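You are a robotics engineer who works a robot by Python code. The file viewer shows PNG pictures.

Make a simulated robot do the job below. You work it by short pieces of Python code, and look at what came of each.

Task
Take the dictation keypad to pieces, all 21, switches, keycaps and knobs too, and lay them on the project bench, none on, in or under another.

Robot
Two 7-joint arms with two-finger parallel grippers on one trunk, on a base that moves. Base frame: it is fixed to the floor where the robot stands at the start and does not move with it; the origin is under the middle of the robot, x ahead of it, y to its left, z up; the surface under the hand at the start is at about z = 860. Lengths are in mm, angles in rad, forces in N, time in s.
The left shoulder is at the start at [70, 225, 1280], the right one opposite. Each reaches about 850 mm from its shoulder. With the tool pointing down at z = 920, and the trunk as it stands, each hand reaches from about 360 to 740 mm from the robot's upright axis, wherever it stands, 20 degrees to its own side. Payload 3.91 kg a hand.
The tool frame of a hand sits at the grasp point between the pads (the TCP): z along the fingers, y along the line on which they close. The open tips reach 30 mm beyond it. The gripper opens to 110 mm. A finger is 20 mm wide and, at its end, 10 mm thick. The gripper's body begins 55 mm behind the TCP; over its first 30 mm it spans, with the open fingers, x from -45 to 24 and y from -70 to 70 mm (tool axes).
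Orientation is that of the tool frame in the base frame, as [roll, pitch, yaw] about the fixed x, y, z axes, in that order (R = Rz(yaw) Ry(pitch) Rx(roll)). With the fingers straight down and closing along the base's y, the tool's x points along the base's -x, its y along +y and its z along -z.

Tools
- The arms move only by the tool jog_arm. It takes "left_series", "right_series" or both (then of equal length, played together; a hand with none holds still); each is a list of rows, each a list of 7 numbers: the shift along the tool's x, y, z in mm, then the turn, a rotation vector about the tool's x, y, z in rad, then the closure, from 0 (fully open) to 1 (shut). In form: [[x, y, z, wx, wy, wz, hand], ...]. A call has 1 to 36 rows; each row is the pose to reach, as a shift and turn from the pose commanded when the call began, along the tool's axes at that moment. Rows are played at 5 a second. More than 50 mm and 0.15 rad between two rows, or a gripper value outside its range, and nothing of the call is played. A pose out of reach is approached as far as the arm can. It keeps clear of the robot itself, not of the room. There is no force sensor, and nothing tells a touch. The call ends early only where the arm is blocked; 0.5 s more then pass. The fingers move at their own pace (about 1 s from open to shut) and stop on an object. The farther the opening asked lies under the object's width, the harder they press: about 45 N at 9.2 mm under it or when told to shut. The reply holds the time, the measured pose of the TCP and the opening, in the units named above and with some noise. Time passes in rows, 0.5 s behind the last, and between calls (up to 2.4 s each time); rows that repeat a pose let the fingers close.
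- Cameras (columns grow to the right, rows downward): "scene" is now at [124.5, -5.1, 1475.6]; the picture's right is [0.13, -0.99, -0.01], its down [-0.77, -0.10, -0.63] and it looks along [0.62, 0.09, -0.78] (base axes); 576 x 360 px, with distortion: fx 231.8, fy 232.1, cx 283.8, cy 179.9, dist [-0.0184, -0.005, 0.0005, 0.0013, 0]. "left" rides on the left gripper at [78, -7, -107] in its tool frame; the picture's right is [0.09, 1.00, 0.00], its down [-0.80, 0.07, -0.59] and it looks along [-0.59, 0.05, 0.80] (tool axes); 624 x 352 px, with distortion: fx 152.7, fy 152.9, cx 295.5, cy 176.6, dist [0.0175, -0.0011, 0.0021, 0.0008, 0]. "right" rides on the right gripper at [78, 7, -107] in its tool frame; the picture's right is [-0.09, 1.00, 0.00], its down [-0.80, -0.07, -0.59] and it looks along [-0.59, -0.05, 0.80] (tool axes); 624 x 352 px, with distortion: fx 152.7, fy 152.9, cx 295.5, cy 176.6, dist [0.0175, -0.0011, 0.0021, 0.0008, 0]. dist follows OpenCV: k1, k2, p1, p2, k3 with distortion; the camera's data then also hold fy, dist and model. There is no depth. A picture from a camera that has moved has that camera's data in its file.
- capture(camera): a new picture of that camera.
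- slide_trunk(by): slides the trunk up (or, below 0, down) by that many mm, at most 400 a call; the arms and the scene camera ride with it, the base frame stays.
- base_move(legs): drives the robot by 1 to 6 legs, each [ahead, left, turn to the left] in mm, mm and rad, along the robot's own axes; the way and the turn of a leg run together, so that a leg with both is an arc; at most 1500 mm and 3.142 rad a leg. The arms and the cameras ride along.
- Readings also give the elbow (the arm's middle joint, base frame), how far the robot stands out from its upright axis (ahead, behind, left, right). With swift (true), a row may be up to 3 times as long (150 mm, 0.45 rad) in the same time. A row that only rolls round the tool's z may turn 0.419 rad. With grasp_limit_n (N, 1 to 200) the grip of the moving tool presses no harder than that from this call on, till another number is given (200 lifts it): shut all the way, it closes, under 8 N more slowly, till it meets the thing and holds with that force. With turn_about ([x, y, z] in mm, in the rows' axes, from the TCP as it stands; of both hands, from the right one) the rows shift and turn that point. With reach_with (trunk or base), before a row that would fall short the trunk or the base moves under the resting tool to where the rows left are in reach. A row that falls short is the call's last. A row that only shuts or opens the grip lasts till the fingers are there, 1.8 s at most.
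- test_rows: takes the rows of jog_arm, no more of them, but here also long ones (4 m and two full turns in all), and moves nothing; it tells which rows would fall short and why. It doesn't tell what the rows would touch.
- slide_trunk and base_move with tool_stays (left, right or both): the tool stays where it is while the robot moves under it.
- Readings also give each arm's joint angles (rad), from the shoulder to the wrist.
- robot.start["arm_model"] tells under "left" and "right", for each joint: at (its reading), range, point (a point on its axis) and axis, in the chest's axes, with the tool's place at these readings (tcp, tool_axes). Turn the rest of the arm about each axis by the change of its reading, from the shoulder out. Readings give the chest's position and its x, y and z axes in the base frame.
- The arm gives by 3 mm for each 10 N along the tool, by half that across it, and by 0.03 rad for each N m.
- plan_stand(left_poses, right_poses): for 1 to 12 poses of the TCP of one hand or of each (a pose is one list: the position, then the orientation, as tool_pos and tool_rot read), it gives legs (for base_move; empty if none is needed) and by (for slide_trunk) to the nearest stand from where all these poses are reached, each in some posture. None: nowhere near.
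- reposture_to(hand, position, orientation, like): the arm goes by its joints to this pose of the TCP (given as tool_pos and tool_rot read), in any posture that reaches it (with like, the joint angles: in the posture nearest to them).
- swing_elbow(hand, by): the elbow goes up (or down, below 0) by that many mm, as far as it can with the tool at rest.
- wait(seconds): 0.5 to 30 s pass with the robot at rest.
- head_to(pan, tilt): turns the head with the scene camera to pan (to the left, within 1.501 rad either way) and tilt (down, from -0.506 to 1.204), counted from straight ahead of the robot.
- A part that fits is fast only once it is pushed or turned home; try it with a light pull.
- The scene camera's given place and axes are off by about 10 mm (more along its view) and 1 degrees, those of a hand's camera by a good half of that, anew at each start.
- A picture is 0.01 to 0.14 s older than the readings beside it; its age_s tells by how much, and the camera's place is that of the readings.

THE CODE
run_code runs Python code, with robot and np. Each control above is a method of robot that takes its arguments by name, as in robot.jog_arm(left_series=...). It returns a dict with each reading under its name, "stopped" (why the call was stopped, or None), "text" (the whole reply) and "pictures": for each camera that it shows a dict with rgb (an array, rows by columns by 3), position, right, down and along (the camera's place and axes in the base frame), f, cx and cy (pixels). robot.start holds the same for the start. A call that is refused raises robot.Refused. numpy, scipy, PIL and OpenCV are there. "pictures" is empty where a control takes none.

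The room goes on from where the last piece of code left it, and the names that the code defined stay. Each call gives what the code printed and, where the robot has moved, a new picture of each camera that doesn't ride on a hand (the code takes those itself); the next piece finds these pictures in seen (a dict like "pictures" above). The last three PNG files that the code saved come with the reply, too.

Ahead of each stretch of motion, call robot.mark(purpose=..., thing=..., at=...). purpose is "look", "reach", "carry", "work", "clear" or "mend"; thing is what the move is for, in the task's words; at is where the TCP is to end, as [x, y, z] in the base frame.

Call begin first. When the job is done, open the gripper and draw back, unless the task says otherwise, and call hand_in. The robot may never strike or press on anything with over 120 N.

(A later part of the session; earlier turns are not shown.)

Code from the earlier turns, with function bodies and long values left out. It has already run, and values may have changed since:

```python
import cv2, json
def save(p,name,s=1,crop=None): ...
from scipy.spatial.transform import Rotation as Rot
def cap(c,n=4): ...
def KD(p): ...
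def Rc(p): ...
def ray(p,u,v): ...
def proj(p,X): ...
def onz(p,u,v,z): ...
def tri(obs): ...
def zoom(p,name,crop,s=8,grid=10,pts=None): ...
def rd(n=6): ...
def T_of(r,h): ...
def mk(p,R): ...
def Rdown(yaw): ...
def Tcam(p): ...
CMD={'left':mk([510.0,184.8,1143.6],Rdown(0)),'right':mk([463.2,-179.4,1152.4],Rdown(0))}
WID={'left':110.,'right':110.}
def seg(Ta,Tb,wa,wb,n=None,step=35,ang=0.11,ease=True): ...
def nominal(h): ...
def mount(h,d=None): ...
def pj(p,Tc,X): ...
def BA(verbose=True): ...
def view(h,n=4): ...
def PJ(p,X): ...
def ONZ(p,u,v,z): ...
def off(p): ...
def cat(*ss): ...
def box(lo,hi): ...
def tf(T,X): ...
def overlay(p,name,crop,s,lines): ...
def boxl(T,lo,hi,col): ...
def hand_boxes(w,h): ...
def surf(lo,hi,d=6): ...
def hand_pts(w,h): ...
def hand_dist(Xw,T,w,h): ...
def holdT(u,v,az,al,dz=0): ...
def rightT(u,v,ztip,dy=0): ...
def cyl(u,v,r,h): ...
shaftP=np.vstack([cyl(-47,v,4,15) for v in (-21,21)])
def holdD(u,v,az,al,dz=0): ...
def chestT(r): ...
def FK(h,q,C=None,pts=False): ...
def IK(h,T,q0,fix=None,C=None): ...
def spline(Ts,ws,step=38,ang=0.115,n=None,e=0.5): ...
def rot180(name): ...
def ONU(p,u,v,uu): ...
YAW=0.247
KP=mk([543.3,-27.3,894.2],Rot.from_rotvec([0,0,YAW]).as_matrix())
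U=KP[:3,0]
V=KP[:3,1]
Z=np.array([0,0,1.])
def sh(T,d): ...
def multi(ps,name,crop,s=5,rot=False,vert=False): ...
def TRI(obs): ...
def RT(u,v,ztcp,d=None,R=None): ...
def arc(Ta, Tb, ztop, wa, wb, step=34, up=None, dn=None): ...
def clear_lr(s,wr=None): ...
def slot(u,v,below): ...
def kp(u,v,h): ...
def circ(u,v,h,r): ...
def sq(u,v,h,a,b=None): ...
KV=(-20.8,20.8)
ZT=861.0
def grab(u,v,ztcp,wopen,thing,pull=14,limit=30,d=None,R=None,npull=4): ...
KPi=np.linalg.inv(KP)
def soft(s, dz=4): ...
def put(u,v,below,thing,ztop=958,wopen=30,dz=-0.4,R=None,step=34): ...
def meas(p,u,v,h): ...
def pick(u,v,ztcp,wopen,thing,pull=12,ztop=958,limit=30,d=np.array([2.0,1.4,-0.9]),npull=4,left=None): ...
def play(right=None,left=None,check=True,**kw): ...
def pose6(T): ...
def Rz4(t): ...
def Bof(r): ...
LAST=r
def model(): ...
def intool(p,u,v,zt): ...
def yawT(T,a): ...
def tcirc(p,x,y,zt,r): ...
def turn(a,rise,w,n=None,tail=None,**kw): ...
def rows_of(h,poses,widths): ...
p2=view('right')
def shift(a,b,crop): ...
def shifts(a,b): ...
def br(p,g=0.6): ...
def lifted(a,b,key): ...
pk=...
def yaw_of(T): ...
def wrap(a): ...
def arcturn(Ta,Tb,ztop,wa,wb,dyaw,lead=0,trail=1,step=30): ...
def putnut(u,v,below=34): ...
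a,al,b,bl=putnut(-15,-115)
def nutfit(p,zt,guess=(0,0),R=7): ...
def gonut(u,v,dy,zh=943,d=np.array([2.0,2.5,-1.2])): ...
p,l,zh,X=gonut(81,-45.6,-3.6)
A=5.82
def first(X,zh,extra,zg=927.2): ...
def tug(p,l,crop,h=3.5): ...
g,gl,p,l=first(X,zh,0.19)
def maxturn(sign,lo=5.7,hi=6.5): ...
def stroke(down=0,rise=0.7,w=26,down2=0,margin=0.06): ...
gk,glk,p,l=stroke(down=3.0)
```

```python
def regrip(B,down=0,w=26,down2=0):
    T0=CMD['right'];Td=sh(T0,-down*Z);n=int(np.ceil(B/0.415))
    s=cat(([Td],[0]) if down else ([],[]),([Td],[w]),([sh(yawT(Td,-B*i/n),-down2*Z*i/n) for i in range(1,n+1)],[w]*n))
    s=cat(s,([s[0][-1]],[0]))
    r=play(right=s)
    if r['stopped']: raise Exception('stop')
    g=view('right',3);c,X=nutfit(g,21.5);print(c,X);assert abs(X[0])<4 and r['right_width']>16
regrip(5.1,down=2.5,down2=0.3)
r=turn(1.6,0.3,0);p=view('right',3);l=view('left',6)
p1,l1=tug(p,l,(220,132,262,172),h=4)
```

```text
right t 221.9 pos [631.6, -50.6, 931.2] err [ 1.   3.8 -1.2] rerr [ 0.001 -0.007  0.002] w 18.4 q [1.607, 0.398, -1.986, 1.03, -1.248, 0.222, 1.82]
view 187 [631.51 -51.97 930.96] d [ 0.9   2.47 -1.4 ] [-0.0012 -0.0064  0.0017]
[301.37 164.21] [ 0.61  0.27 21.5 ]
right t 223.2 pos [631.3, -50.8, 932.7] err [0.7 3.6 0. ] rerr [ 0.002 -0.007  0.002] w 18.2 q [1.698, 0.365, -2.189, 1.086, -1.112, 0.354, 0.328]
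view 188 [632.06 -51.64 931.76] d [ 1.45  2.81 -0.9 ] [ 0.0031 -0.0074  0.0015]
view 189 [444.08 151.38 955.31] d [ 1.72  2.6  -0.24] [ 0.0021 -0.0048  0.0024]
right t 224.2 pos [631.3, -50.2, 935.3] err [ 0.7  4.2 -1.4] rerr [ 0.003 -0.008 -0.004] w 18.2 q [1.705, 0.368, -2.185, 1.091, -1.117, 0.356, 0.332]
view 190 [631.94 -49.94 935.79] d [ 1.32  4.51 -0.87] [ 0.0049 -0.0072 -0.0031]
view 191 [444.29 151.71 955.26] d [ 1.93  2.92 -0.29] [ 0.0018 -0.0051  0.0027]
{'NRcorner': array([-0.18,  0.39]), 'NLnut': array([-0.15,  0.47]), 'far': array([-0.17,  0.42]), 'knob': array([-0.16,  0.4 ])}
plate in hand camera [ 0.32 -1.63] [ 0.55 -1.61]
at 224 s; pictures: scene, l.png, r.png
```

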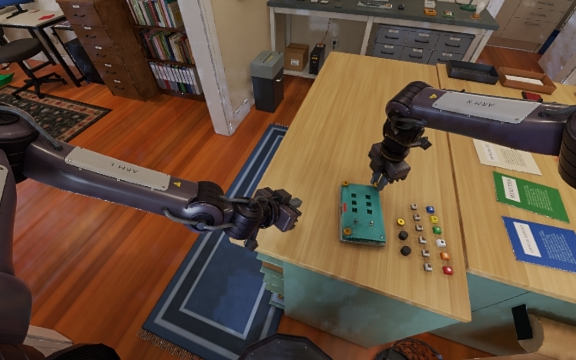

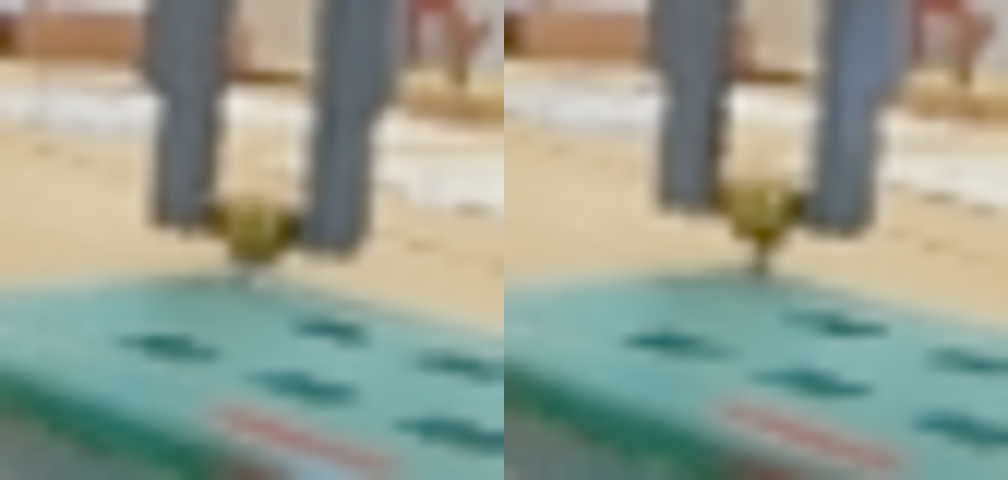

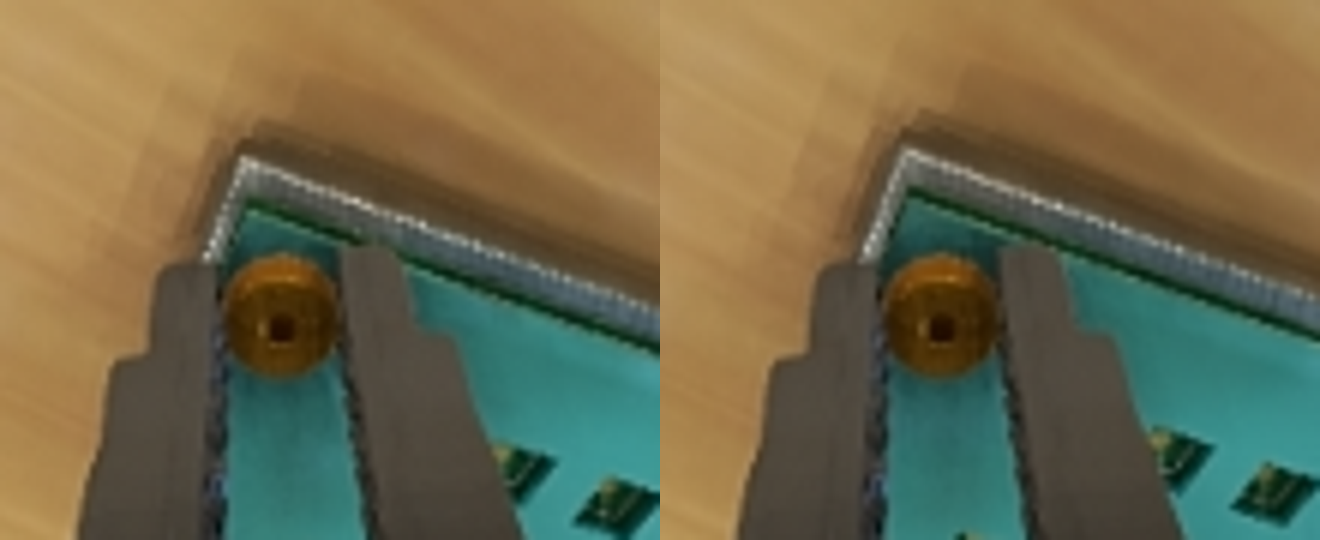

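```python
DN=np.array([2.2,2.5,-0.7])
def putnut(u,v,below=33.3,dy=None):
    Tp=RT(u,v,ZT+below,DN);T0=CMD['right']
    if dy is None: dy=-((yaw_of(T0)-YAW)%np.pi)
    Tu=sh(T0,8*Z)
    s=soft(cat(([Tu],[0]),arcturn(Tu,Tp,955,0,0,dy,trail=3)))
    print('dy',dy,len(s[0]),clear_lr(s),[round(T[2,3]) for T in s[0]])
    robot.mark(purpose='carry',thing='thumb nut',at=Tp[:3,3].tolist())
    r=play(right=s)
    if r['stopped']: raise Exception('stop')
    a=view('right',2)
    robot.mark(purpose='clear',thing='thumb nut',at=sh(Tp,40*Z)[:3,3].tolist())
    r=play(right=([CMD['right']],[27]))
    b=view('right',2)
    multi([a,b],'a.png',(260,100,345,200),5)
    return a,b
a,b=putnut(24,-115)
p,l,zh,X=gonut(81,45.6,-0.45)
```

```text
dy -2.031592653589793 18 206 [945, 948, 952, 954, 956, 957, 957, 957, 957, 955, 948, 940, 930, 920, 911, 903, 898, 895]
right t 228.1 pos [596.0, -132.0, 895.2] err [3.5 3.4 0.2] rerr [ 0.002 -0.009  0.002] w 18.2 q [1.546, 0.703, -1.93, 1.323, -1.206, 0.061, 2.227]
view 192 [ 594.96 -132.33  894.69] d [ 2.47  3.11 -0.31] [ 0.0032 -0.0083  0.0023]
right t 228.8 pos [594.7, -132.2, 893.0] err [ 2.2  3.2 -2. ] rerr [ 0.003 -0.01   0.004] w 27.4 q [1.545, 0.707, -1.93, 1.325, -1.204, 0.059, 2.225]
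view 193 [ 595.36 -133.11  893.06] d [ 2.87  2.33 -1.94] [ 0.0026 -0.0094  0.0033]
9 110 [906, 923, 942, 954, 957, 957, 957, 953, 944]
right t 231.0 pos [609.4, 37.2, 943.1] err [ 0.7  3.  -1.1] rerr [ 0.002 -0.003  0.004] w 31.3 q [1.566, 0.199, -1.869, 0.908, -1.337, 0.173, 2.768]
["right joints allow a turn about the tool's z of: [0.175, -6.109]"]
view 194 [610.13  36.85 943.13] d [ 1.44  2.62 -1.07] [ 0.0011 -0.0048  0.0044]
view 195 [444.39 151.5  955.21] d [ 2.02  2.71 -0.34] [ 0.0023 -0.0048  0.0026]
943.116398630499 [301.62 156.26] [ 0.8   1.07 37.32]
at 231 s; pictures: scene, a.png, r.png
```

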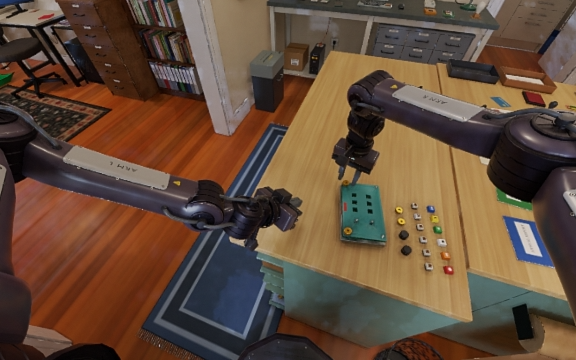

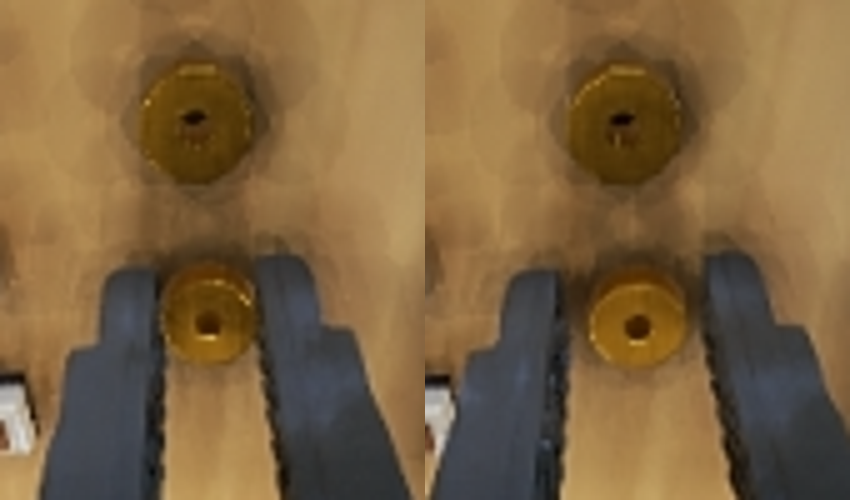

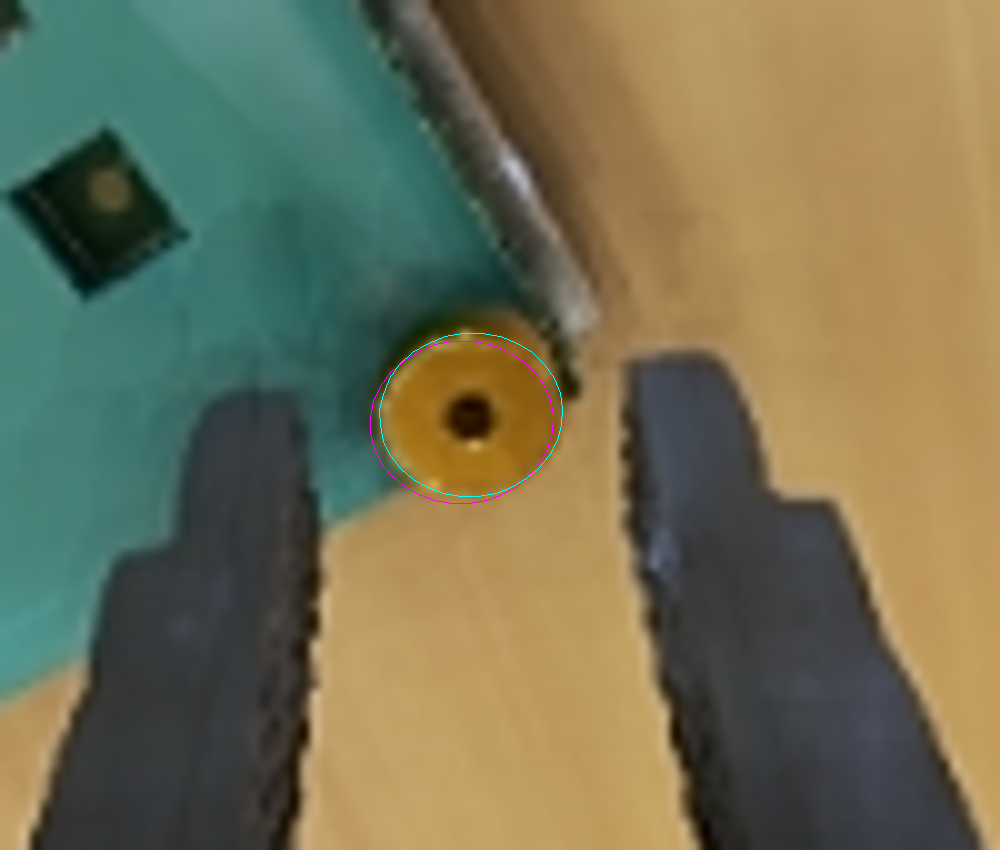

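```python
def maxturn(sign,lo=5.7,hi=6.7,st=0.04):
    T0=CMD['right'];best=lo
    for a in np.arange(lo,hi,st):
        t=robot.test_rows(right_series=rows_of('right',[yawT(T0,sign*a*i/16) for i in range(1,17)],[WID['right']]*16))['text']
        if 'every row' in t: best=a
        else: break
    return best
def unscrew(X,zh,zg=927.0):
    extra=maxturn(-1,0.0,0.8)-0.06;print('extra',extra)
    T0=CMD['right'];Tn=yawT(sh(T0,T0[:3,:3]@[X[0]-0.4,X[1]-0.3,0]+(zg-zh)*Z),-extra)
    s=cat(seg(T0,Tn,WID['right'],28,n=max(3,int(np.ceil(extra/0.11)))),([Tn],[0]))
    r=play(right=s,grasp_limit_n=200)
    if r['stopped']: raise Exception('stop')
    g=view('right',3);c,X=nutfit(g,21.5);print(c,X);assert abs(X[0])<3 and r['right_width']>16
    robot.mark(purpose='work',thing='thumb nut',at=sh(Tn,3*Z)[:3,3].tolist())
    tot=0
    while True:
        F=min(maxturn(1,6.1)-0.04,25.6-tot) if 25.6-tot>6.1 else 25.6-tot
        r=turn(F,0.8*F/6.28,0,n=int(np.ceil(F/0.415)));tot+=F;print('total',tot)
        if r['stopped']: raise Exception('stop')
        if tot>25.25: break
        regrip(F if 25.6-tot>4 else 4.5)
    return view('right',3),view('left',6)
p,l=unscrew(X,zh)
p1,l1=tug(p,l,(250,132,292,172),h=4)
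```

```text
extra 0.34
right t 232.7 pos [609.2, 38.4, 926.5] err [ 0.7  3.3 -1.6] rerr [-0.001 -0.011  0.002] w 18.6 q [1.429, 0.197, -1.618, 0.819, -1.428, -0.066, 3.004]
view 196 [609.67  37.4  927.42] d [ 1.22  2.35 -0.66] [-0.0024 -0.0111 -0.0015]
[301.49 164.27] [ 0.53  0.38 21.5 ]
right t 236.7 pos [607.3, 39.6, 927.6] err [-1.2  4.5 -1.3] rerr [ 0.002 -0.009 -0.049] w 18.6 q [1.833, 0.042, -2.564, 1.117, -0.735, 0.62, -3.011]
total 6.66
right t 241.8 pos [608.7, 38.2, 927.3] err [ 0.2  3.1 -1.6] rerr [ 0.004 -0.006 -0.032] w 17.6 q [1.401, 0.201, -1.534, 0.801, -1.459, -0.129, 3.005]
view 197 [610.41  36.23 926.71] d [ 1.95  1.18 -2.22] [ 0.004  -0.0063 -0.0325]
[301.43 164.23] [ 0.57  0.32 21.5 ]
right t 245.8 pos [609.6, 38.9, 927.6] err [ 1.1  3.8 -2.2] rerr [ 0.003 -0.008 -0.045] w 17.6 q [1.833, 0.042, -2.564, 1.115, -0.733, 0.62, -3.016]
total 13.32
right t 250.8 pos [609.2, 38.6, 927.2] err [ 0.7  3.5 -2.6] rerr [ 0.005 -0.008 -0.044] w 18.6 q [1.381, 0.194, -1.501, 0.778, -1.463, -0.162, 2.997]
view 198 [609.77  36.38 927.65] d [ 1.31  1.32 -2.13] [ 0.0057 -0.0084 -0.0462]
[301.45 164.95] [-0.24  0.28 21.5 ]
right t 254.7 pos [610.9, 40.7, 927.6] err [ 2.4  5.6 -3. ] rerr [ 0.009 -0.01  -0.041] w 18.6 q [1.833, 0.042, -2.566, 1.117, -0.724, 0.616, -3.012]
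total 19.98
right t 260.2 pos [611.4, 38.8, 926.9] err [ 2.9  3.7 -3.7] rerr [ 0.008 -0.01  -0.037] w 17.7 q [1.398, 0.199, -1.527, 0.791, -1.456, -0.133, 3.004]
view 199 [611.87  36.51 927.58] d [ 3.41  1.46 -3.05] [ 0.0087 -0.0078 -0.0409]
[301.43 163.91] [ 0.94  0.36 21.5 ]
right t 263.4 pos [611.1, 38.7, 929.2] err [ 2.6  3.6 -2.1] rerr [ 0.003 -0.008 -0.04 ] w 17.7 q [1.7, 0.134, -2.238, 1.0, -1.075, 0.436, -2.26]
total 25.6
view 200 [611.27  37.57 930.11] d [ 2.81  2.52 -1.23] [ 0.0012 -0.01   -0.0414]
view 201 [444.49 151.51 955.41] d [ 2.13  2.72 -0.14] [ 0.0024 -0.0049  0.0026]
right t 264.3 pos [611.2, 38.6, 930.6] err [ 2.7  3.5 -4.7] rerr [ 0.003 -0.009 -0.04 ] w 17.7 q [1.707, 0.138, -2.234, 1.011, -1.079, 0.435, -2.258]
view 202 [611.49  36.1  931.87] d [ 3.04  1.04 -3.47] [ 0.0041 -0.0089 -0.041 ]
view 203 [444.49 151.6  955.08] d [ 2.12  2.81 -0.47] [ 0.002  -0.0046  0.0025]
{'NRcorner': array([0.13, 0.03]), 'NLnut': array([0.16, 0.11]), 'far': array([0.1 , 0.69]), 'knob': array([0.09, 0.02])}
plate in hand camera [-0.28 -0.7 ] [-0.99 -0.47]
at 264 s; pictures: scene, l.png, r.png
```

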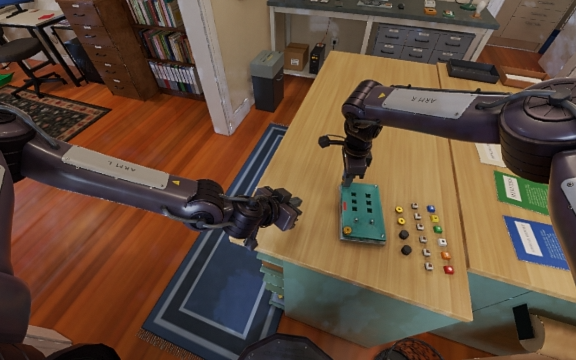

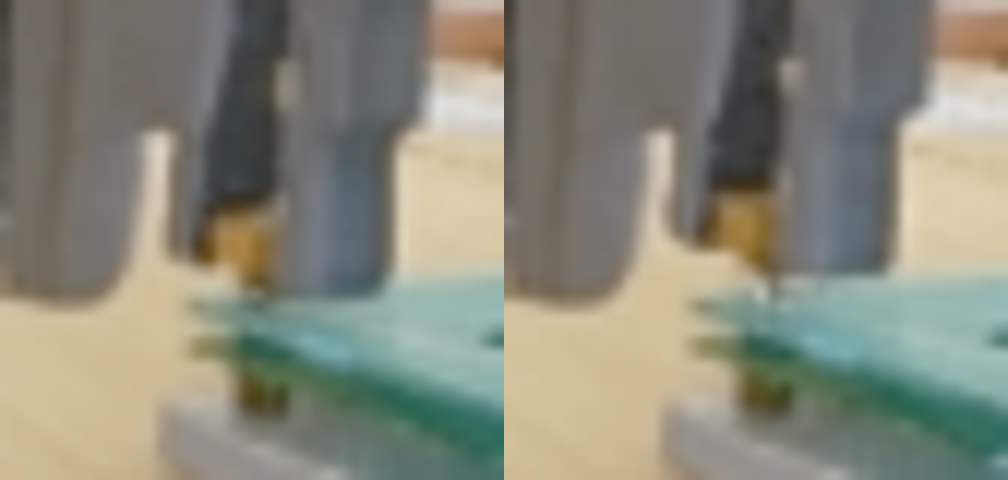

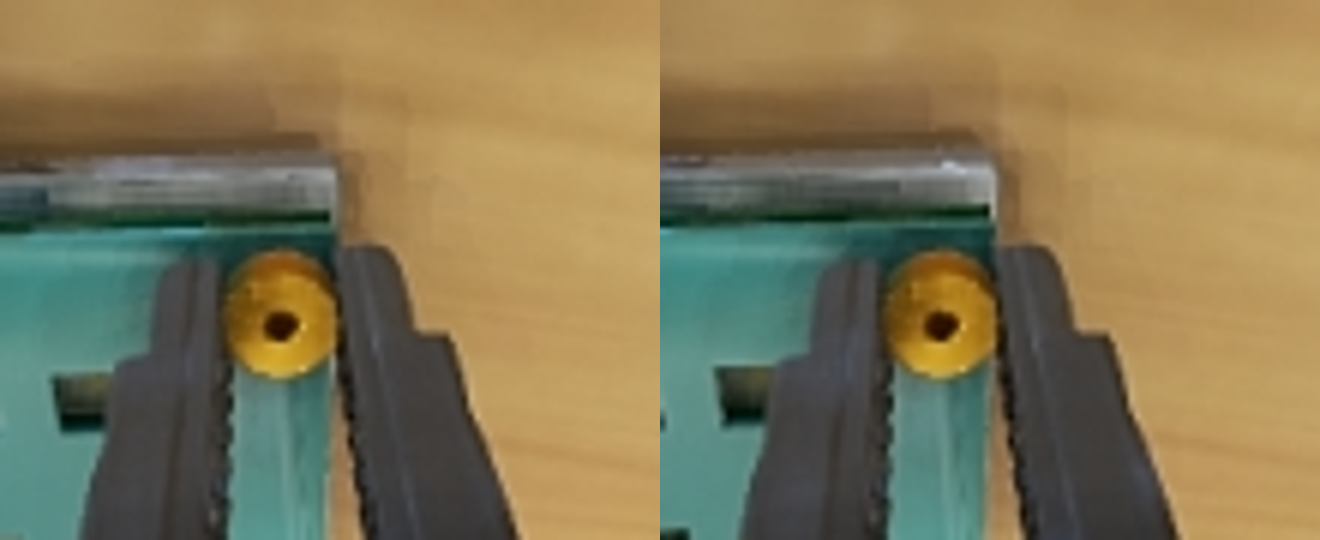

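```python
CMD['right']=yawT(CMD['right'],-0.043)
r=play(right=seg(CMD['right'],sh(CMD['right'],6*Z),0,0,n=2))
l2_=view('left',4);p2_=view('right',2);shifts(l1,l2_);print(shift(l,l2_,(268,132,284,146)),shift(p1,p2_,(270,120,335,146)))
multi([br(x) for x in (l1,l2_)],'l.png',(250,132,292,172),10,True,False)
assert abs(shift(l,l2_,(268,132,284,146))[1])<0.6
def putnut(u,v,below=33.3,dy=None,up=8):
    Tp=RT(u,v,ZT+below,DN);T0=CMD['right']
    if dy is None: dy=-((yaw_of(T0)-YAW)%np.pi)
    Tu=sh(T0,up*Z)
    s=soft(cat(([Tu],[0]) if up else ([],[]),arcturn(Tu,Tp,955,0,0,dy,trail=3)))
    print('dy',dy,len(s[0]),clear_lr(s),[round(T[2,3]) for T in s[0]])
    robot.mark(purpose='carry',thing='thumb nut',at=Tp[:3,3].tolist())
    r=play(right=s)
    if r['stopped']: raise Exception('stop')
    a=view('right',2)
    robot.mark(purpose='clear',thing='thumb nut',at=sh(Tp,40*Z)[:3,3].tolist())
    r=play(right=([CMD['right']],[27]))
    b=view('right',2)
    multi([a,b],'a.png',(260,100,345,200),5)
    return a,b
a,b=putnut(63,-115,below=33.9,up=0)
```

```text
right t 265.0 pos [608.8, 40.4, 938.9] err [ 0.3  5.3 -2.4] rerr [ 0.007 -0.009  0.001] w 17.7 q [1.719, 0.141, -2.229, 1.016, -1.086, 0.442, -2.257]
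view 204 [444.29 151.51 955.21] d [ 1.93  2.72 -0.34] [ 0.0022 -0.0048  0.0026]
view 205 [611.86  37.08 938.65] d [ 3.4   2.03 -2.7 ] [ 0.0063 -0.0066 -0.0018]
{'NRcorner': array([ 0.13, -0.06]), 'NLnut': array([0.17, 0.02]), 'far': array([0.13, 2.21]), 'knob': array([ 0.07, -0.01])}
[ 0.09 -0.  ] [-0.56 -0.93]
dy -1.6454073464102068 15 128 [948, 952, 955, 957, 957, 957, 957, 957, 955, 949, 941, 926, 911, 901, 896]
right t 268.3 pos [633.8, -120.5, 891.3] err [ 3.5  5.4 -4.3] rerr [ 0.007 -0.006  0.01 ] w 17.7 q [1.536, 0.567, -1.967, 1.079, -1.189, 0.162, -1.009]
view 206 [ 633.85 -124.26  891.53] d [ 3.55  1.65 -4.07] [ 0.0088 -0.0059  0.0098]
right t 269.1 pos [633.3, -121.2, 892.3] err [ 3.   4.7 -3.3] rerr [ 0.011 -0.009  0.   ] w 26.5 q [1.536, 0.571, -1.963, 1.086, -1.189, 0.157, -0.997]
view 207 [ 632.85 -122.63  891.6 ] d [ 2.54  3.27 -4.  ] [ 0.0111 -0.0061 -0.0004]
at 269 s; pictures: scene, l.png, a.png
```

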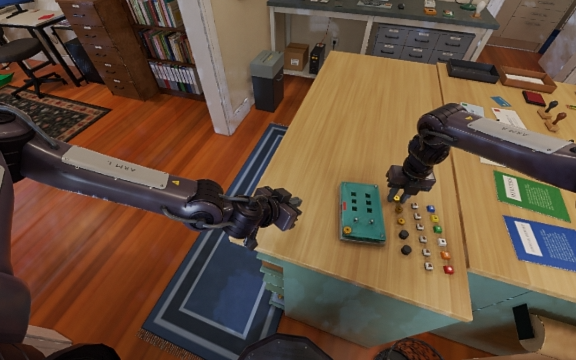

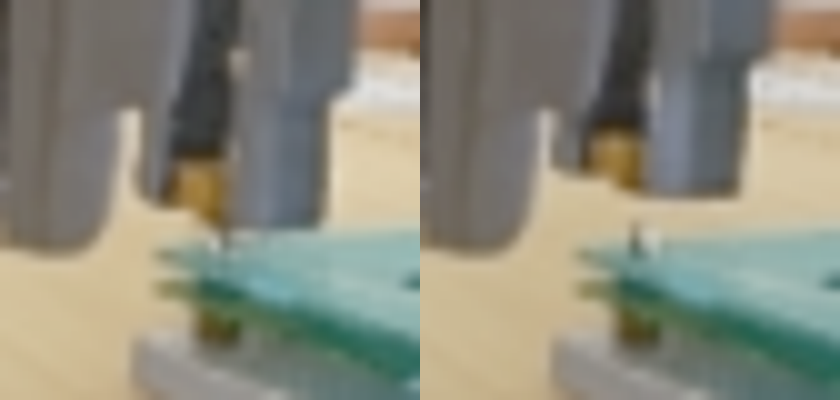

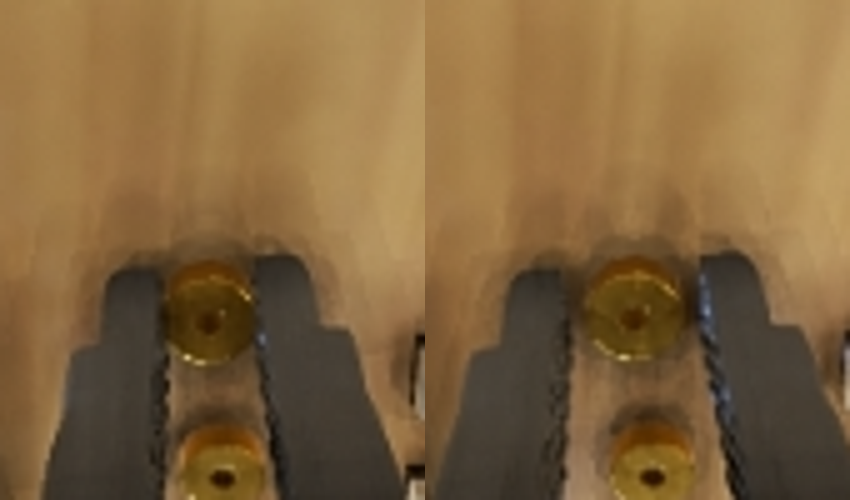

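```python
Tn=RT(-82.2,45.6,927)
print(clear_lr(([yawT(Tn,a) for a in np.arange(0,6.3,.2)],[28]*32)))
Tv=CMD['right'].copy()
CMD['right']=mk(Tv[:3,3],Rot.from_rotvec([0.006,-0.005,0]).as_matrix()@Tv[:3,:3])
def gonut(u,v,dy,T0,zh=943,d=np.array([2.4,3.2,-2.6])):
    Tu=sh(T0,28*Z);Th=RT(u,v,zh,d)
    s=cat(([sh(T0,11*Z),Tu],[27,27]),arcturn(Tu,Th,958,27,32,dy,trail=0))
    print(len(s[0]),clear_lr(s),[tf(KPi,T[:3,3])[0].round(0).tolist() for T in s[0]])
    robot.mark(purpose='reach',thing='thumb nut',at=RT(u,v,928)[:3,3].tolist())
    r=play(right=s);print([x for x in r['text'].split('\n') if 'right joints allow' in x])
    p=view('right');l=view('left')
    z=(p['Tt'][2,3]+r['right_tool_pos'][2])/2;zt=z-905.8
    c,X=nutfit(p,zt);print(z,c,X)
    overlay(p,'r.png',(255,115,355,200),10,[(tcirc(p,0,0,zt,9.7),'magenta'),(tcirc(p,X[0],X[1],zt,9.7),'cyan')])
    return p,l,z,X
p,l,zh,X=gonut(-82.2,45.6,-3.15,Tv)
```

```text
24
24 70 [[60.0, -117.0, 12.0], [60.0, -117.0, 29.0], [60.0, -117.0, 34.0], [60.0, -117.0, 42.0], [59.0, -116.0, 51.0], [58.0, -115.0, 57.0], [55.0, -112.0, 60.0], [48.0, -104.0, 62.0], [38.0, -92.0, 64.0], [26.0, -79.0, 65.0], [15.0, -67.0, 66.0], [5.0, -56.0, 66.0], [-6.0, -44.0, 66.0], [-16.0, -33.0, 66.0], [-26.0, -22.0, 66.0], [-37.0, -11.0, 66.0], [-46.0, 0.0, 66.0], [-56.0, 10.0, 65.0], [-64.0, 20.0, 64.0], [-72.0, 28.0, 63.0], [-78.0, 35.0, 61.0], [-82.0, 40.0, 60.0], [-85.0, 43.0, 55.0], [-85.0, 43.0, 51.0]]
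right t 274.5 pos [451.5, -2.6, 941.1] err [ 1.5  3.8 -4.5] rerr [0.    0.001 0.005] w 31.1 q [1.649, 0.531, -1.906, 1.787, -1.281, 0.007, 2.843]
["right joints allow a turn about the tool's z of: [0.175, -6.109]"]
view 208 [454.03  -2.75 940.18] d [ 3.99  3.64 -5.42] [-0.0024  0.0012  0.0039]
view 209 [444.28 151.57 955.24] d [ 1.92  2.78 -0.31] [ 0.0019 -0.005   0.0023]
940.6410165576701 [301.35 156.92] [ 1.38  0.75 34.84]
at 275 s; pictures: scene, r.png
```

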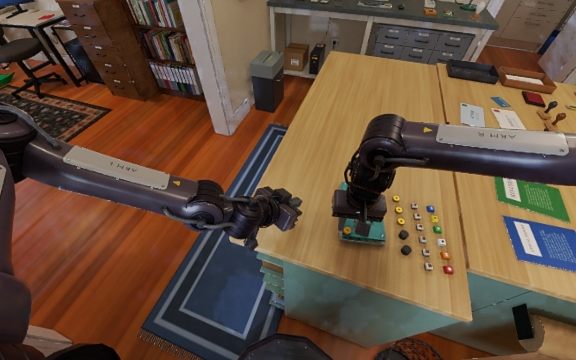

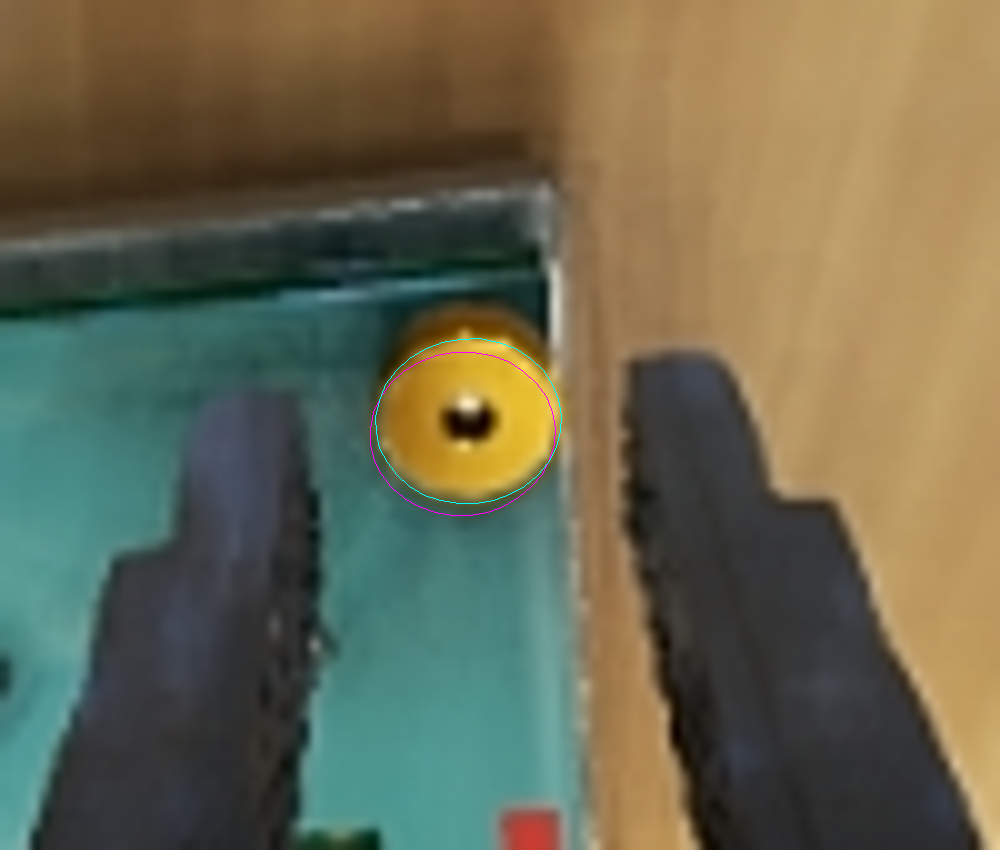

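```python
X=np.array([1.7,0.75]);T0=CMD['right']
Tn=sh(T0,T0[:3,:3]@[X[0]-0.4,X[1]-0.3,0]+(927.4-zh)*Z)
r=play(right=cat(seg(T0,Tn,32,28,n=3),([Tn],[0])),grasp_limit_n=200)
g=view('right',3);c,X=nutfit(g,21.5);print(c,X);assert abs(X[0])<3 and r['right_width']>16
M=maxturn(1,5.0,6.7,0.05);print('max',M)
Fs=[6.39]*4 if M>6.5 else [5.14]*5
robot.mark(purpose='work',thing='thumb nut',at=sh(Tn,3*Z)[:3,3].tolist())
for i,F in enumerate(Fs):
    if i: regrip(F)
    r=turn(F,0.8*F/6.28,0,n=int(np.ceil(F/0.415)))
    if r['stopped']: raise Exception('stop')
p,l=view('right',3),view('left',6)
p1,l1=tug(p,l,(155,100,197,142),h=4.5)
```

```text
right t 275.9 pos [451.0, -2.3, 927.9] err [ 2.3  4.  -4.5] rerr [ 0.002 -0.002  0.005] w 18.5 q [1.621, 0.527, -1.916, 1.778, -1.258, -0.021, 2.836]
view 210 [451.73  -3.2  927.91] d [ 3.06  3.05 -4.44] [0.0025 0.0002 0.0042]
[301.14 164.5 ] [ 0.3   0.02 21.5 ]
max 6.149999999999996
right t 279.1 pos [451.1, -1.5, 927.6] err [ 2.4  4.8 -5.4] rerr [-0.     0.002  0.01 ] w 18.5 q [1.874, 0.403, -2.255, 1.822, -0.976, 0.145, -2.183]
right t 283.2 pos [451.0, -2.0, 928.1] err [ 2.3  4.3 -4.9] rerr [ 0.002 -0.006  0.001] w 17.5 q [1.56, 0.548, -1.833, 1.775, -1.319, -0.065, 2.82]
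view 211 [451.91  -3.67 929.68] d [ 3.24  2.58 -3.33] [ 0.0023 -0.0058  0.0011]
[301.58 163.69] [ 1.17  0.52 21.5 ]
right t 286.3 pos [451.7, -2.6, 929.9] err [ 3.   3.7 -3.8] rerr [0.002 0.001 0.004] w 17.5 q [1.887, 0.403, -2.257, 1.829, -0.974, 0.15, -2.173]
right t 290.8 pos [451.5, -2.8, 929.5] err [ 2.8  3.5 -4.2] rerr [ 0.005 -0.006  0.   ] w 18.8 q [1.555, 0.55, -1.831, 1.775, -1.318, -0.07, 2.819]
view 212 [451.8   -3.78 929.95] d [ 3.12  2.47 -3.72] [ 0.0033 -0.0066  0.0008]
[301.33 163.88] [ 0.99  0.26 21.5 ]
right t 293.8 pos [451.7, -2.6, 930.1] err [ 3.   3.7 -4.2] rerr [-0.     0.003  0.005] w 18.7 q [1.888, 0.401, -2.26, 1.829, -0.972, 0.152, -2.173]
right t 298.0 pos [451.6, -2.7, 930.7] err [ 2.9  3.6 -3.6] rerr [0.003 0.002 0.006] w 17.7 q [1.562, 0.546, -1.834, 1.768, -1.319, -0.056, 2.812]
view 213 [452.24  -2.81 931.59] d [ 3.56  3.44 -2.74] [0.0025 0.0019 0.0054]
[301.2  163.43] [ 1.5   0.18 21.5 ]
right t 301.1 pos [451.8, -2.7, 930.6] err [ 3.1  3.6 -4.4] rerr [0.001 0.    0.006] w 17.7 q [1.869, 0.415, -2.234, 1.827, -0.997, 0.14, -2.183]
right t 305.4 pos [452.1, -2.6, 930.2] err [ 3.4  3.7 -4.8] rerr [0.001 0.001 0.001] w 18.7 q [1.6, 0.538, -1.878, 1.775, -1.292, -0.028, 2.831]
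view 214 [453.2   -3.28 930.66] d [ 4.52  2.97 -4.32] [ 0.0011  0.002  -0.0001]
[301.52 163.38] [ 1.52  0.49 21.5 ]
right t 308.5 pos [451.2, -1.8, 932.5] err [ 2.5  4.5 -3.1] rerr [ 0.002 -0.004  0.011] w 18.7 q [1.888, 0.405, -2.257, 1.833, -0.976, 0.148, -2.178]
view 215 [451.94  -2.63 933.58] d [ 3.27  3.62 -2.06] [ 0.0019 -0.0046  0.0093]
view 216 [443.99 151.59 955.39] d [ 1.62  2.8  -0.16] [ 0.0017 -0.0053  0.0025]
right t 309.2 pos [451.2, -1.6, 936.0] err [ 2.5  4.7 -4.1] rerr [ 0.003 -0.002  0.008] w 18.7 q [1.895, 0.408, -2.251, 1.838, -0.979, 0.154, -2.173]
view 217 [452.4   -1.8  935.63] d [ 3.72  4.45 -4.5 ] [ 0.0063 -0.0033  0.0062]
view 218 [444.29 151.8  955.15] d [ 1.92  3.01 -0.4 ] [ 0.0018 -0.005   0.0026]
{'NRcorner': array([-0.26,  0.03]), 'NLnut': array([0.29, 3.85]), 'far': array([0.03, 0.1 ]), 'knob': array([-0.27,  0.1 ])}
plate in hand camera [-0.6  -0.67] [-0.88 -0.98]
at 309 s; pictures: scene, l.png, r.png
```

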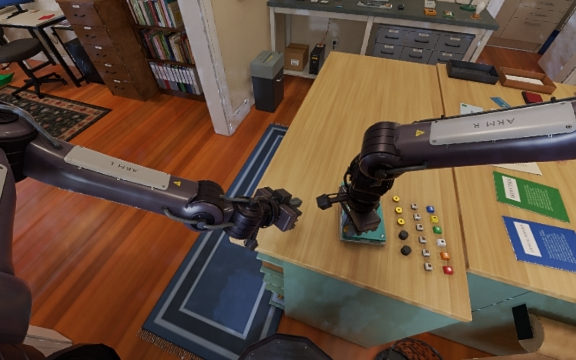

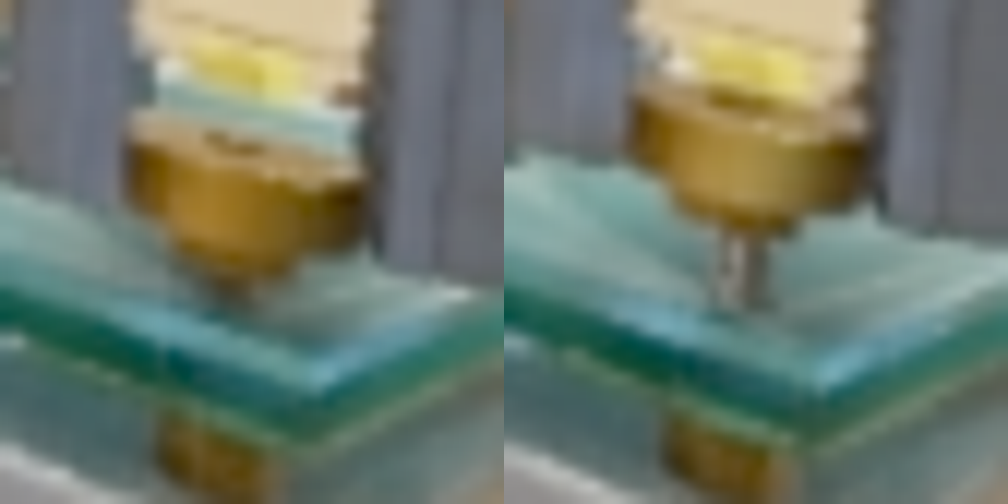

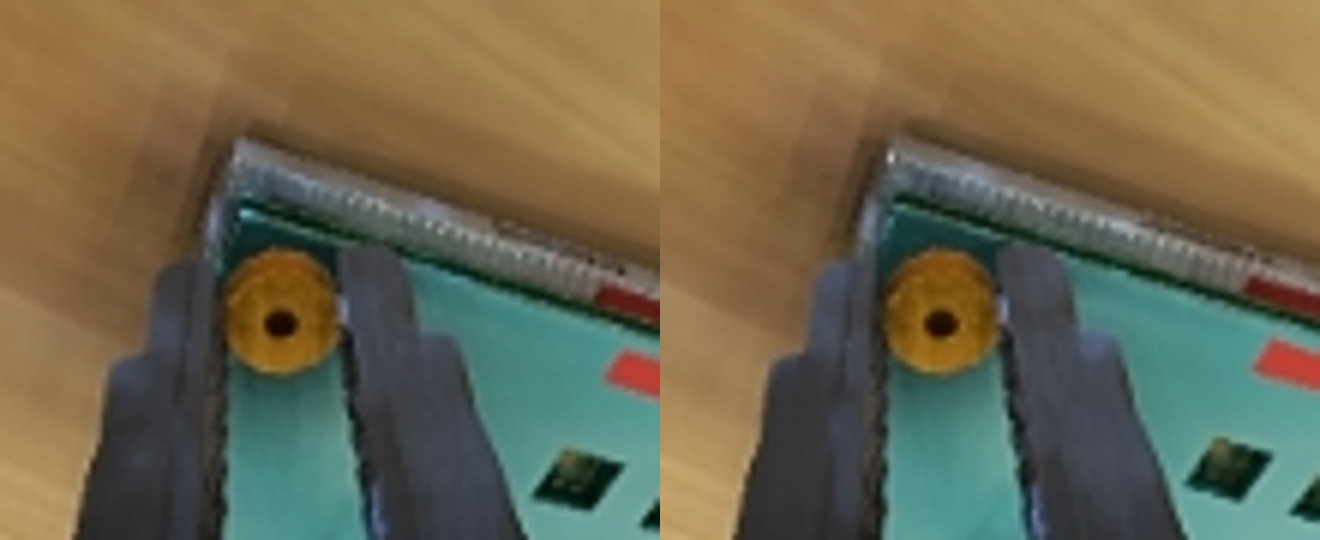

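```python
DN=np.array([3.0,3.6,-4.0])
a,b=putnut(-141,-115,below=33.8,up=9)
def pinchT(u,v,depth,al=45,az=0,z0=894.2):
    T=holdT(u,v,az,al,-depth);T[2,3]+=z0-894.2;return T
T0=CMD['right']
for nm,Tb in [('fwd',pinchT(198,30,4,z0=869)),('fwd2',pinchT(198,-20,4,z0=869)),('left',pinchT(0,135,4,z0=869)),('fl',pinchT(165,140,4,z0=869,az=-10))]:
    Ts=[sh(T0,70*Z),pinchT(-20,-10,-50),pinchT(-6.5,0,4),pinchT(-6.5,0,-30),sh(Tb,65*Z),Tb]
    print(nm,robot.test_rows(right_series=rows_of('right',Ts,[30]*6))['text'])
q=np.array(LAST['right_joint angles'])
for T in Ts[1:3]+[pinchT(198,30,4,z0=869)]:
    q,e=IK('right',T,q);print(q.round(2),round(e,1),FK('right',q,pts=True)[1][3:6].round(0).tolist())
```

```text
dy -1.9899999999999993 18 38 [949, 950, 952, 954, 956, 957, 957, 957, 957, 957, 956, 952, 946, 937, 924, 912, 904, 899]
right t 313.3 pos [434.5, -173.0, 894.4] err [ 2.8  3.9 -4.4] rerr [ 0.001 -0.002  0.004] w 18.7 q [1.712, 1.056, -2.162, 2.028, -1.127, -0.138, -0.63]
view 219 [ 435.28 -174.09  895.49] d [ 3.59  2.8  -3.31] [ 0.0024 -0.0024  0.0025]
right t 314.0 pos [434.7, -172.7, 894.7] err [ 3.   4.2 -4.1] rerr [ 0.003 -0.003  0.004] w 26.7 q [1.714, 1.058, -2.162, 2.028, -1.126, -0.138, -0.632]
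view 220 [ 435.51 -173.8   895.78] d [ 3.81  3.08 -3.02] [ 0.0042 -0.0035  0.0026]
fwd every row is in reach
fwd2 every row is in reach
left right hand would fall short: row 6 (row 6: the arm would meet the other arm; short by 29.0 mm and 0.0 rad; the last pose is in reach with the trunk moved by -50.0 mm; with reach_with the robot looks for a place from which the rows are in reach)
fl every row is in reach
[ 1.71  0.92 -2.12  2.21 -0.79 -0.91 -0.53] 0.0 [[376.0, -367.0, 1291.0], [393.0, -106.0, 1175.0], [382.0, -78.0, 1107.0]]
[ 1.63  0.8  -2.24  2.07 -0.54 -0.95 -0.64] 0.0 [[394.0, -338.0, 1275.0], [405.0, -100.0, 1118.0], [393.0, -65.0, 1053.0]]
[ 1.5   0.39 -2.12  1.21 -0.48 -0.47 -0.77] 0.0 [[426.0, -218.0, 1242.0], [561.0, -16.0, 1092.0], [584.0, 14.0, 1028.0]]
at 314 s; pictures: scene, a.png
```

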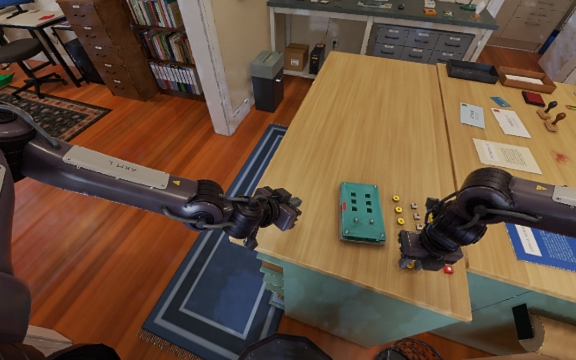

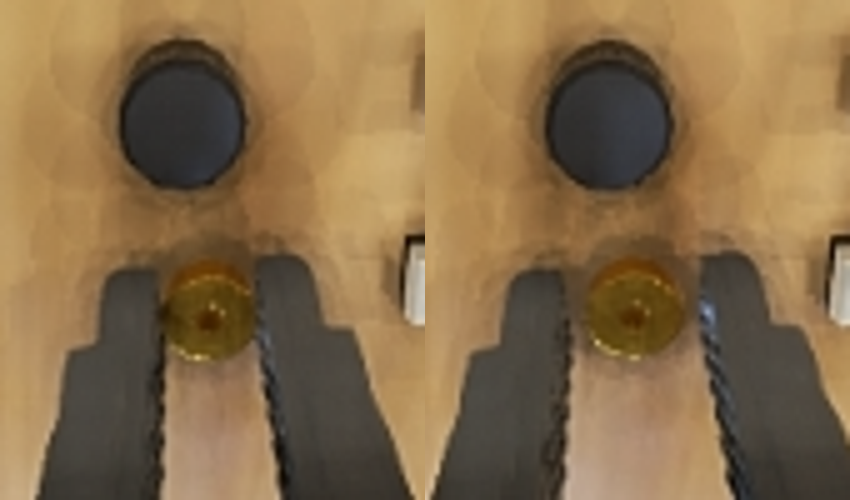

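```python
DP=np.array([3.2,3.3,-3.8])
Th=sh(pinchT(-6.5,0,-12),-DP)
T0=CMD['right']
s=spline([T0,sh(T0,35*Z),mk(sh(T0,70*Z+25*U+25*V)[:3,3],pinchT(0,0,0,al=78)[:3,:3]),mk(sh(Th,22*Z-14*U-14*V)[:3,3],pinchT(0,0,0,al=52)[:3,:3]),Th],[27,27,29,31.6,31.6],step=28,ang=0.1)
obst=np.vstack([tf(KP,shaftP),tf(KP,surf(np.array([-94,-58,-30.]),np.array([94,58,5.]),6))]+[tf(KP,cyl(u,-115,11,15)-[0,0,33]) for u in (-100,-55,-15)])
print(len(s[0]),clear_lr(s),[round(hand_dist(obst,sh(T,DP),w,'right')) for T,w in zip(*s)])
robot.mark(purpose='reach',thing='plate',at=pinchT(-6.5,0,5)[:3,3].tolist())
r=play(right=s)
p=view('right',6);l=view('left',6)
def model():
    return [(sq(-0.6,0,0,91.5,55),'magenta')]+[(sq(u,v,0,7),'magenta') for u in (-6.6,18.6,43.8) for v in KV]
overlay(p,'r.png',(250,90,355,200),10,model())
zoom(l,'l.png',(190,120,270,175),12);rot180('l.png')
```

```text
10 117 [24, 35, 43, 39, 34, 28, 20, 26, 19, 7]
right t 316.5 pos [524.7, -31.4, 934.6] err [ 4.6  4.2 -3.7] rerr [-0.001 -0.001  0.005] w 30.8 q [1.609, 0.782, -2.147, 2.056, -0.668, -0.932, -0.581]
view 221 [523.98 -31.82 933.68] d [ 3.9   3.83 -4.61] [-0.001  -0.0002  0.0043]
view 222 [444.27 151.55 955.11] d [ 1.91  2.76 -0.44] [ 0.002  -0.0048  0.0022]
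at 316 s; pictures: scene, r.png, l.png
```

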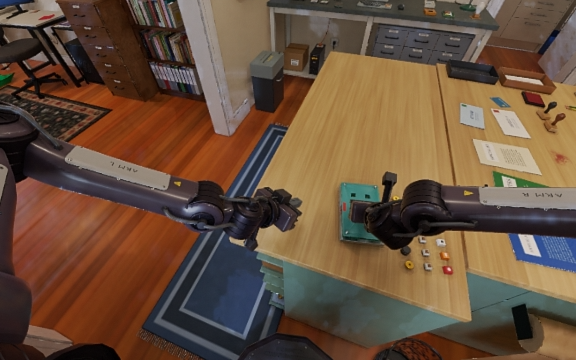

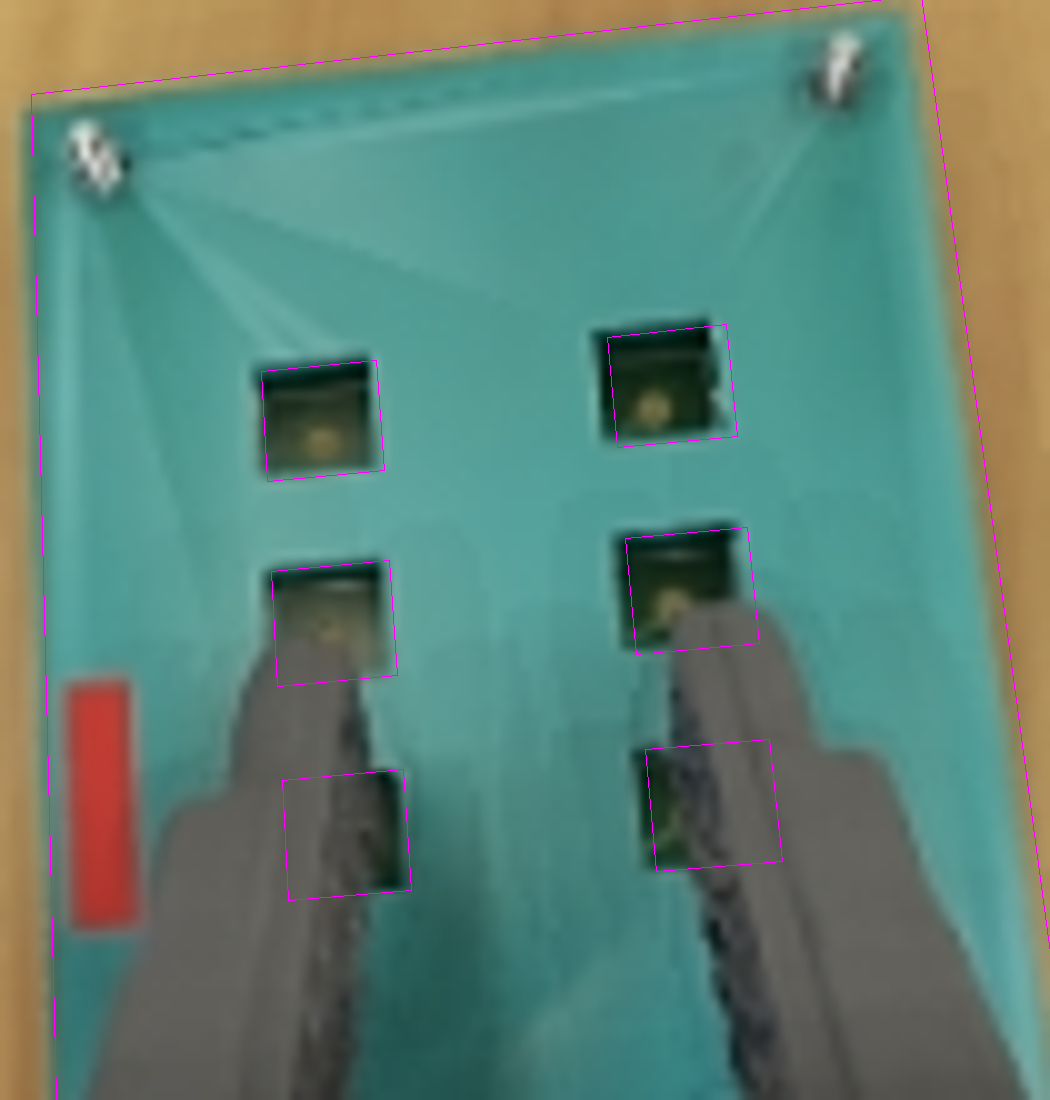

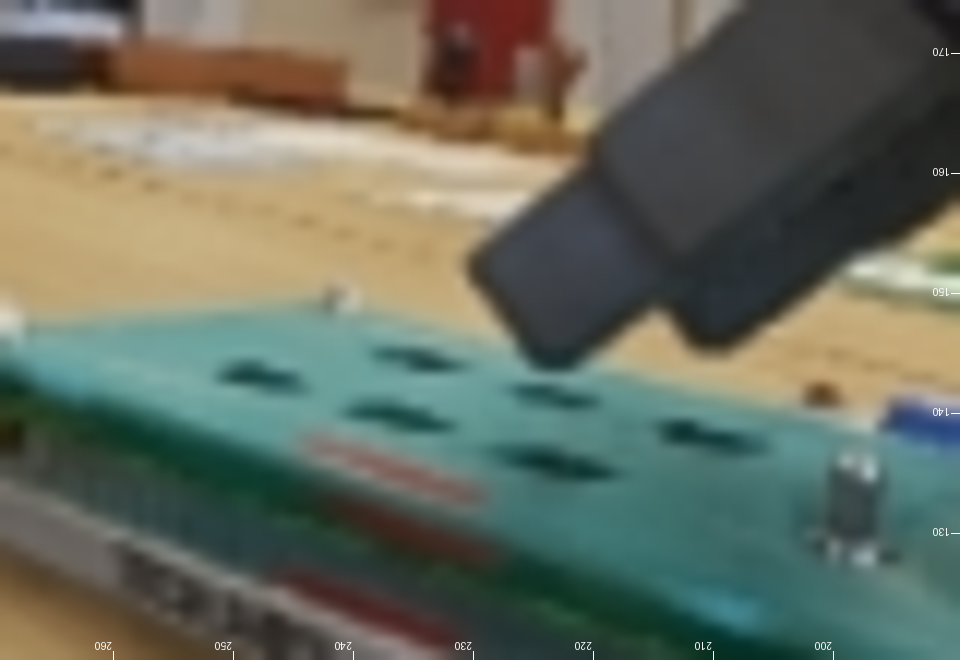

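```python
def zp(X,Y): return 250+X/10-.5,90+Y/10-.5
H={'fl':[(253,363),(369,353),(377,468),(260,478)],'fr':[(592,329),(712,318),(724,430),(601,443)],'ml':[(266,569),(381,559),(391,673)],'mr':[(613,534),(737,522),(623,650)],'nr':[(633,748),(645,868)],'nl':[(396,769),(406,886)]}
for k,v in H.items(): print(k,[meas(p,*zp(*x),0)[:2].tolist() for x in v])
print('corners',tf(KPi@p['Tt'],[[-10,y,30] for y in (-15.4,15.4)]).round(1))
print('plate',[meas(p,*zp(*x),0)[:2].tolist() for x in [(22,110),(903,12),(50,1050)]])
print('fing',intool(p,*zp(348,634),30).round(1),intool(p,*zp(675,603),30).round(1))
```

```text
fl [[52.0, 28.8], [51.8, 14.7], [37.2, 14.6], [37.3, 28.6]]
fr [[52.0, -12.0], [51.9, -26.2], [37.7, -26.3], [37.6, -11.9]]
ml [[25.9, 28.5], [25.9, 14.8], [12.0, 14.5]]
mr [[26.3, -12.4], [26.4, -26.7], [12.3, -12.3]]
nr [[0.7, -12.4], [-13.1, -12.6]]
nl [[0.6, 14.6], [-13.0, 14.4]]
corners [[ -5.8  15.8  11.2]
 [ -5.6 -15.   11.2]]
plate [[88.9, 56.3], [88.8, -52.6], [-28.4, 55.8]]
fing [ 10.2 -15.6  30. ] [10.2 16.6 30. ]
at 316 s; pictures: none, as the robot has not moved
```

```python
T0=CMD['right'];T1=sh(T0,1.1*V-0.5*U-6*Z);Tg=sh(T0,1.1*V-0.5*U-16.3*Z)
r=play(right=([T1,sh(T1,-5*Z),sh(Tg,2*Z),Tg],[31.6]*4))
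p0=view('right',4);l0=view('left',6)
print('corners',tf(KPi@p0['Tt'],[[-10,y,30] for y in (-15.4,15.4)]).round(1))
r=play(right=([Tg],[0]),grasp_limit_n=35)
pg=view('right',4);lg=view('left',6)
multi([p0,pg],'r.png',(255,110,350,200),7)
multi([l0,lg],'l.png',(190,120,270,160),11,True,True)
```

```text
right t 318.3 pos [522.2, -30.2, 918.0] err [ 2.9  4.5 -4. ] rerr [ 0.001 -0.001  0.005] w 30.8 q [1.564, 0.775, -2.157, 2.028, -0.593, -0.955, -0.639]
view 223 [521.49 -30.86 916.73] d [ 2.16  3.84 -5.25] [ 0.0025 -0.001   0.0044]
view 224 [444.29 151.6  955.26] d [ 1.92  2.81 -0.29] [ 0.0019 -0.0051  0.0026]
corners [[ -7.9  17.4  -5.7]
 [ -7.8 -13.4  -5.8]]
right t 319.3 pos [521.8, -29.2, 918.6] err [ 2.5  5.5 -3.4] rerr [ 0.005 -0.003  0.004] w 27.1 q [1.566, 0.777, -2.159, 2.032, -0.585, -0.958, -0.642]
view 225 [523.5  -31.81 917.62] d [ 4.17  2.89 -4.37] [ 0.0039 -0.0047  0.0025]
view 226 [444.18 151.57 955.25] d [ 1.82  2.78 -0.3 ] [ 0.0018 -0.005   0.0024]
at 319 s; pictures: scene, r.png, l.png
```

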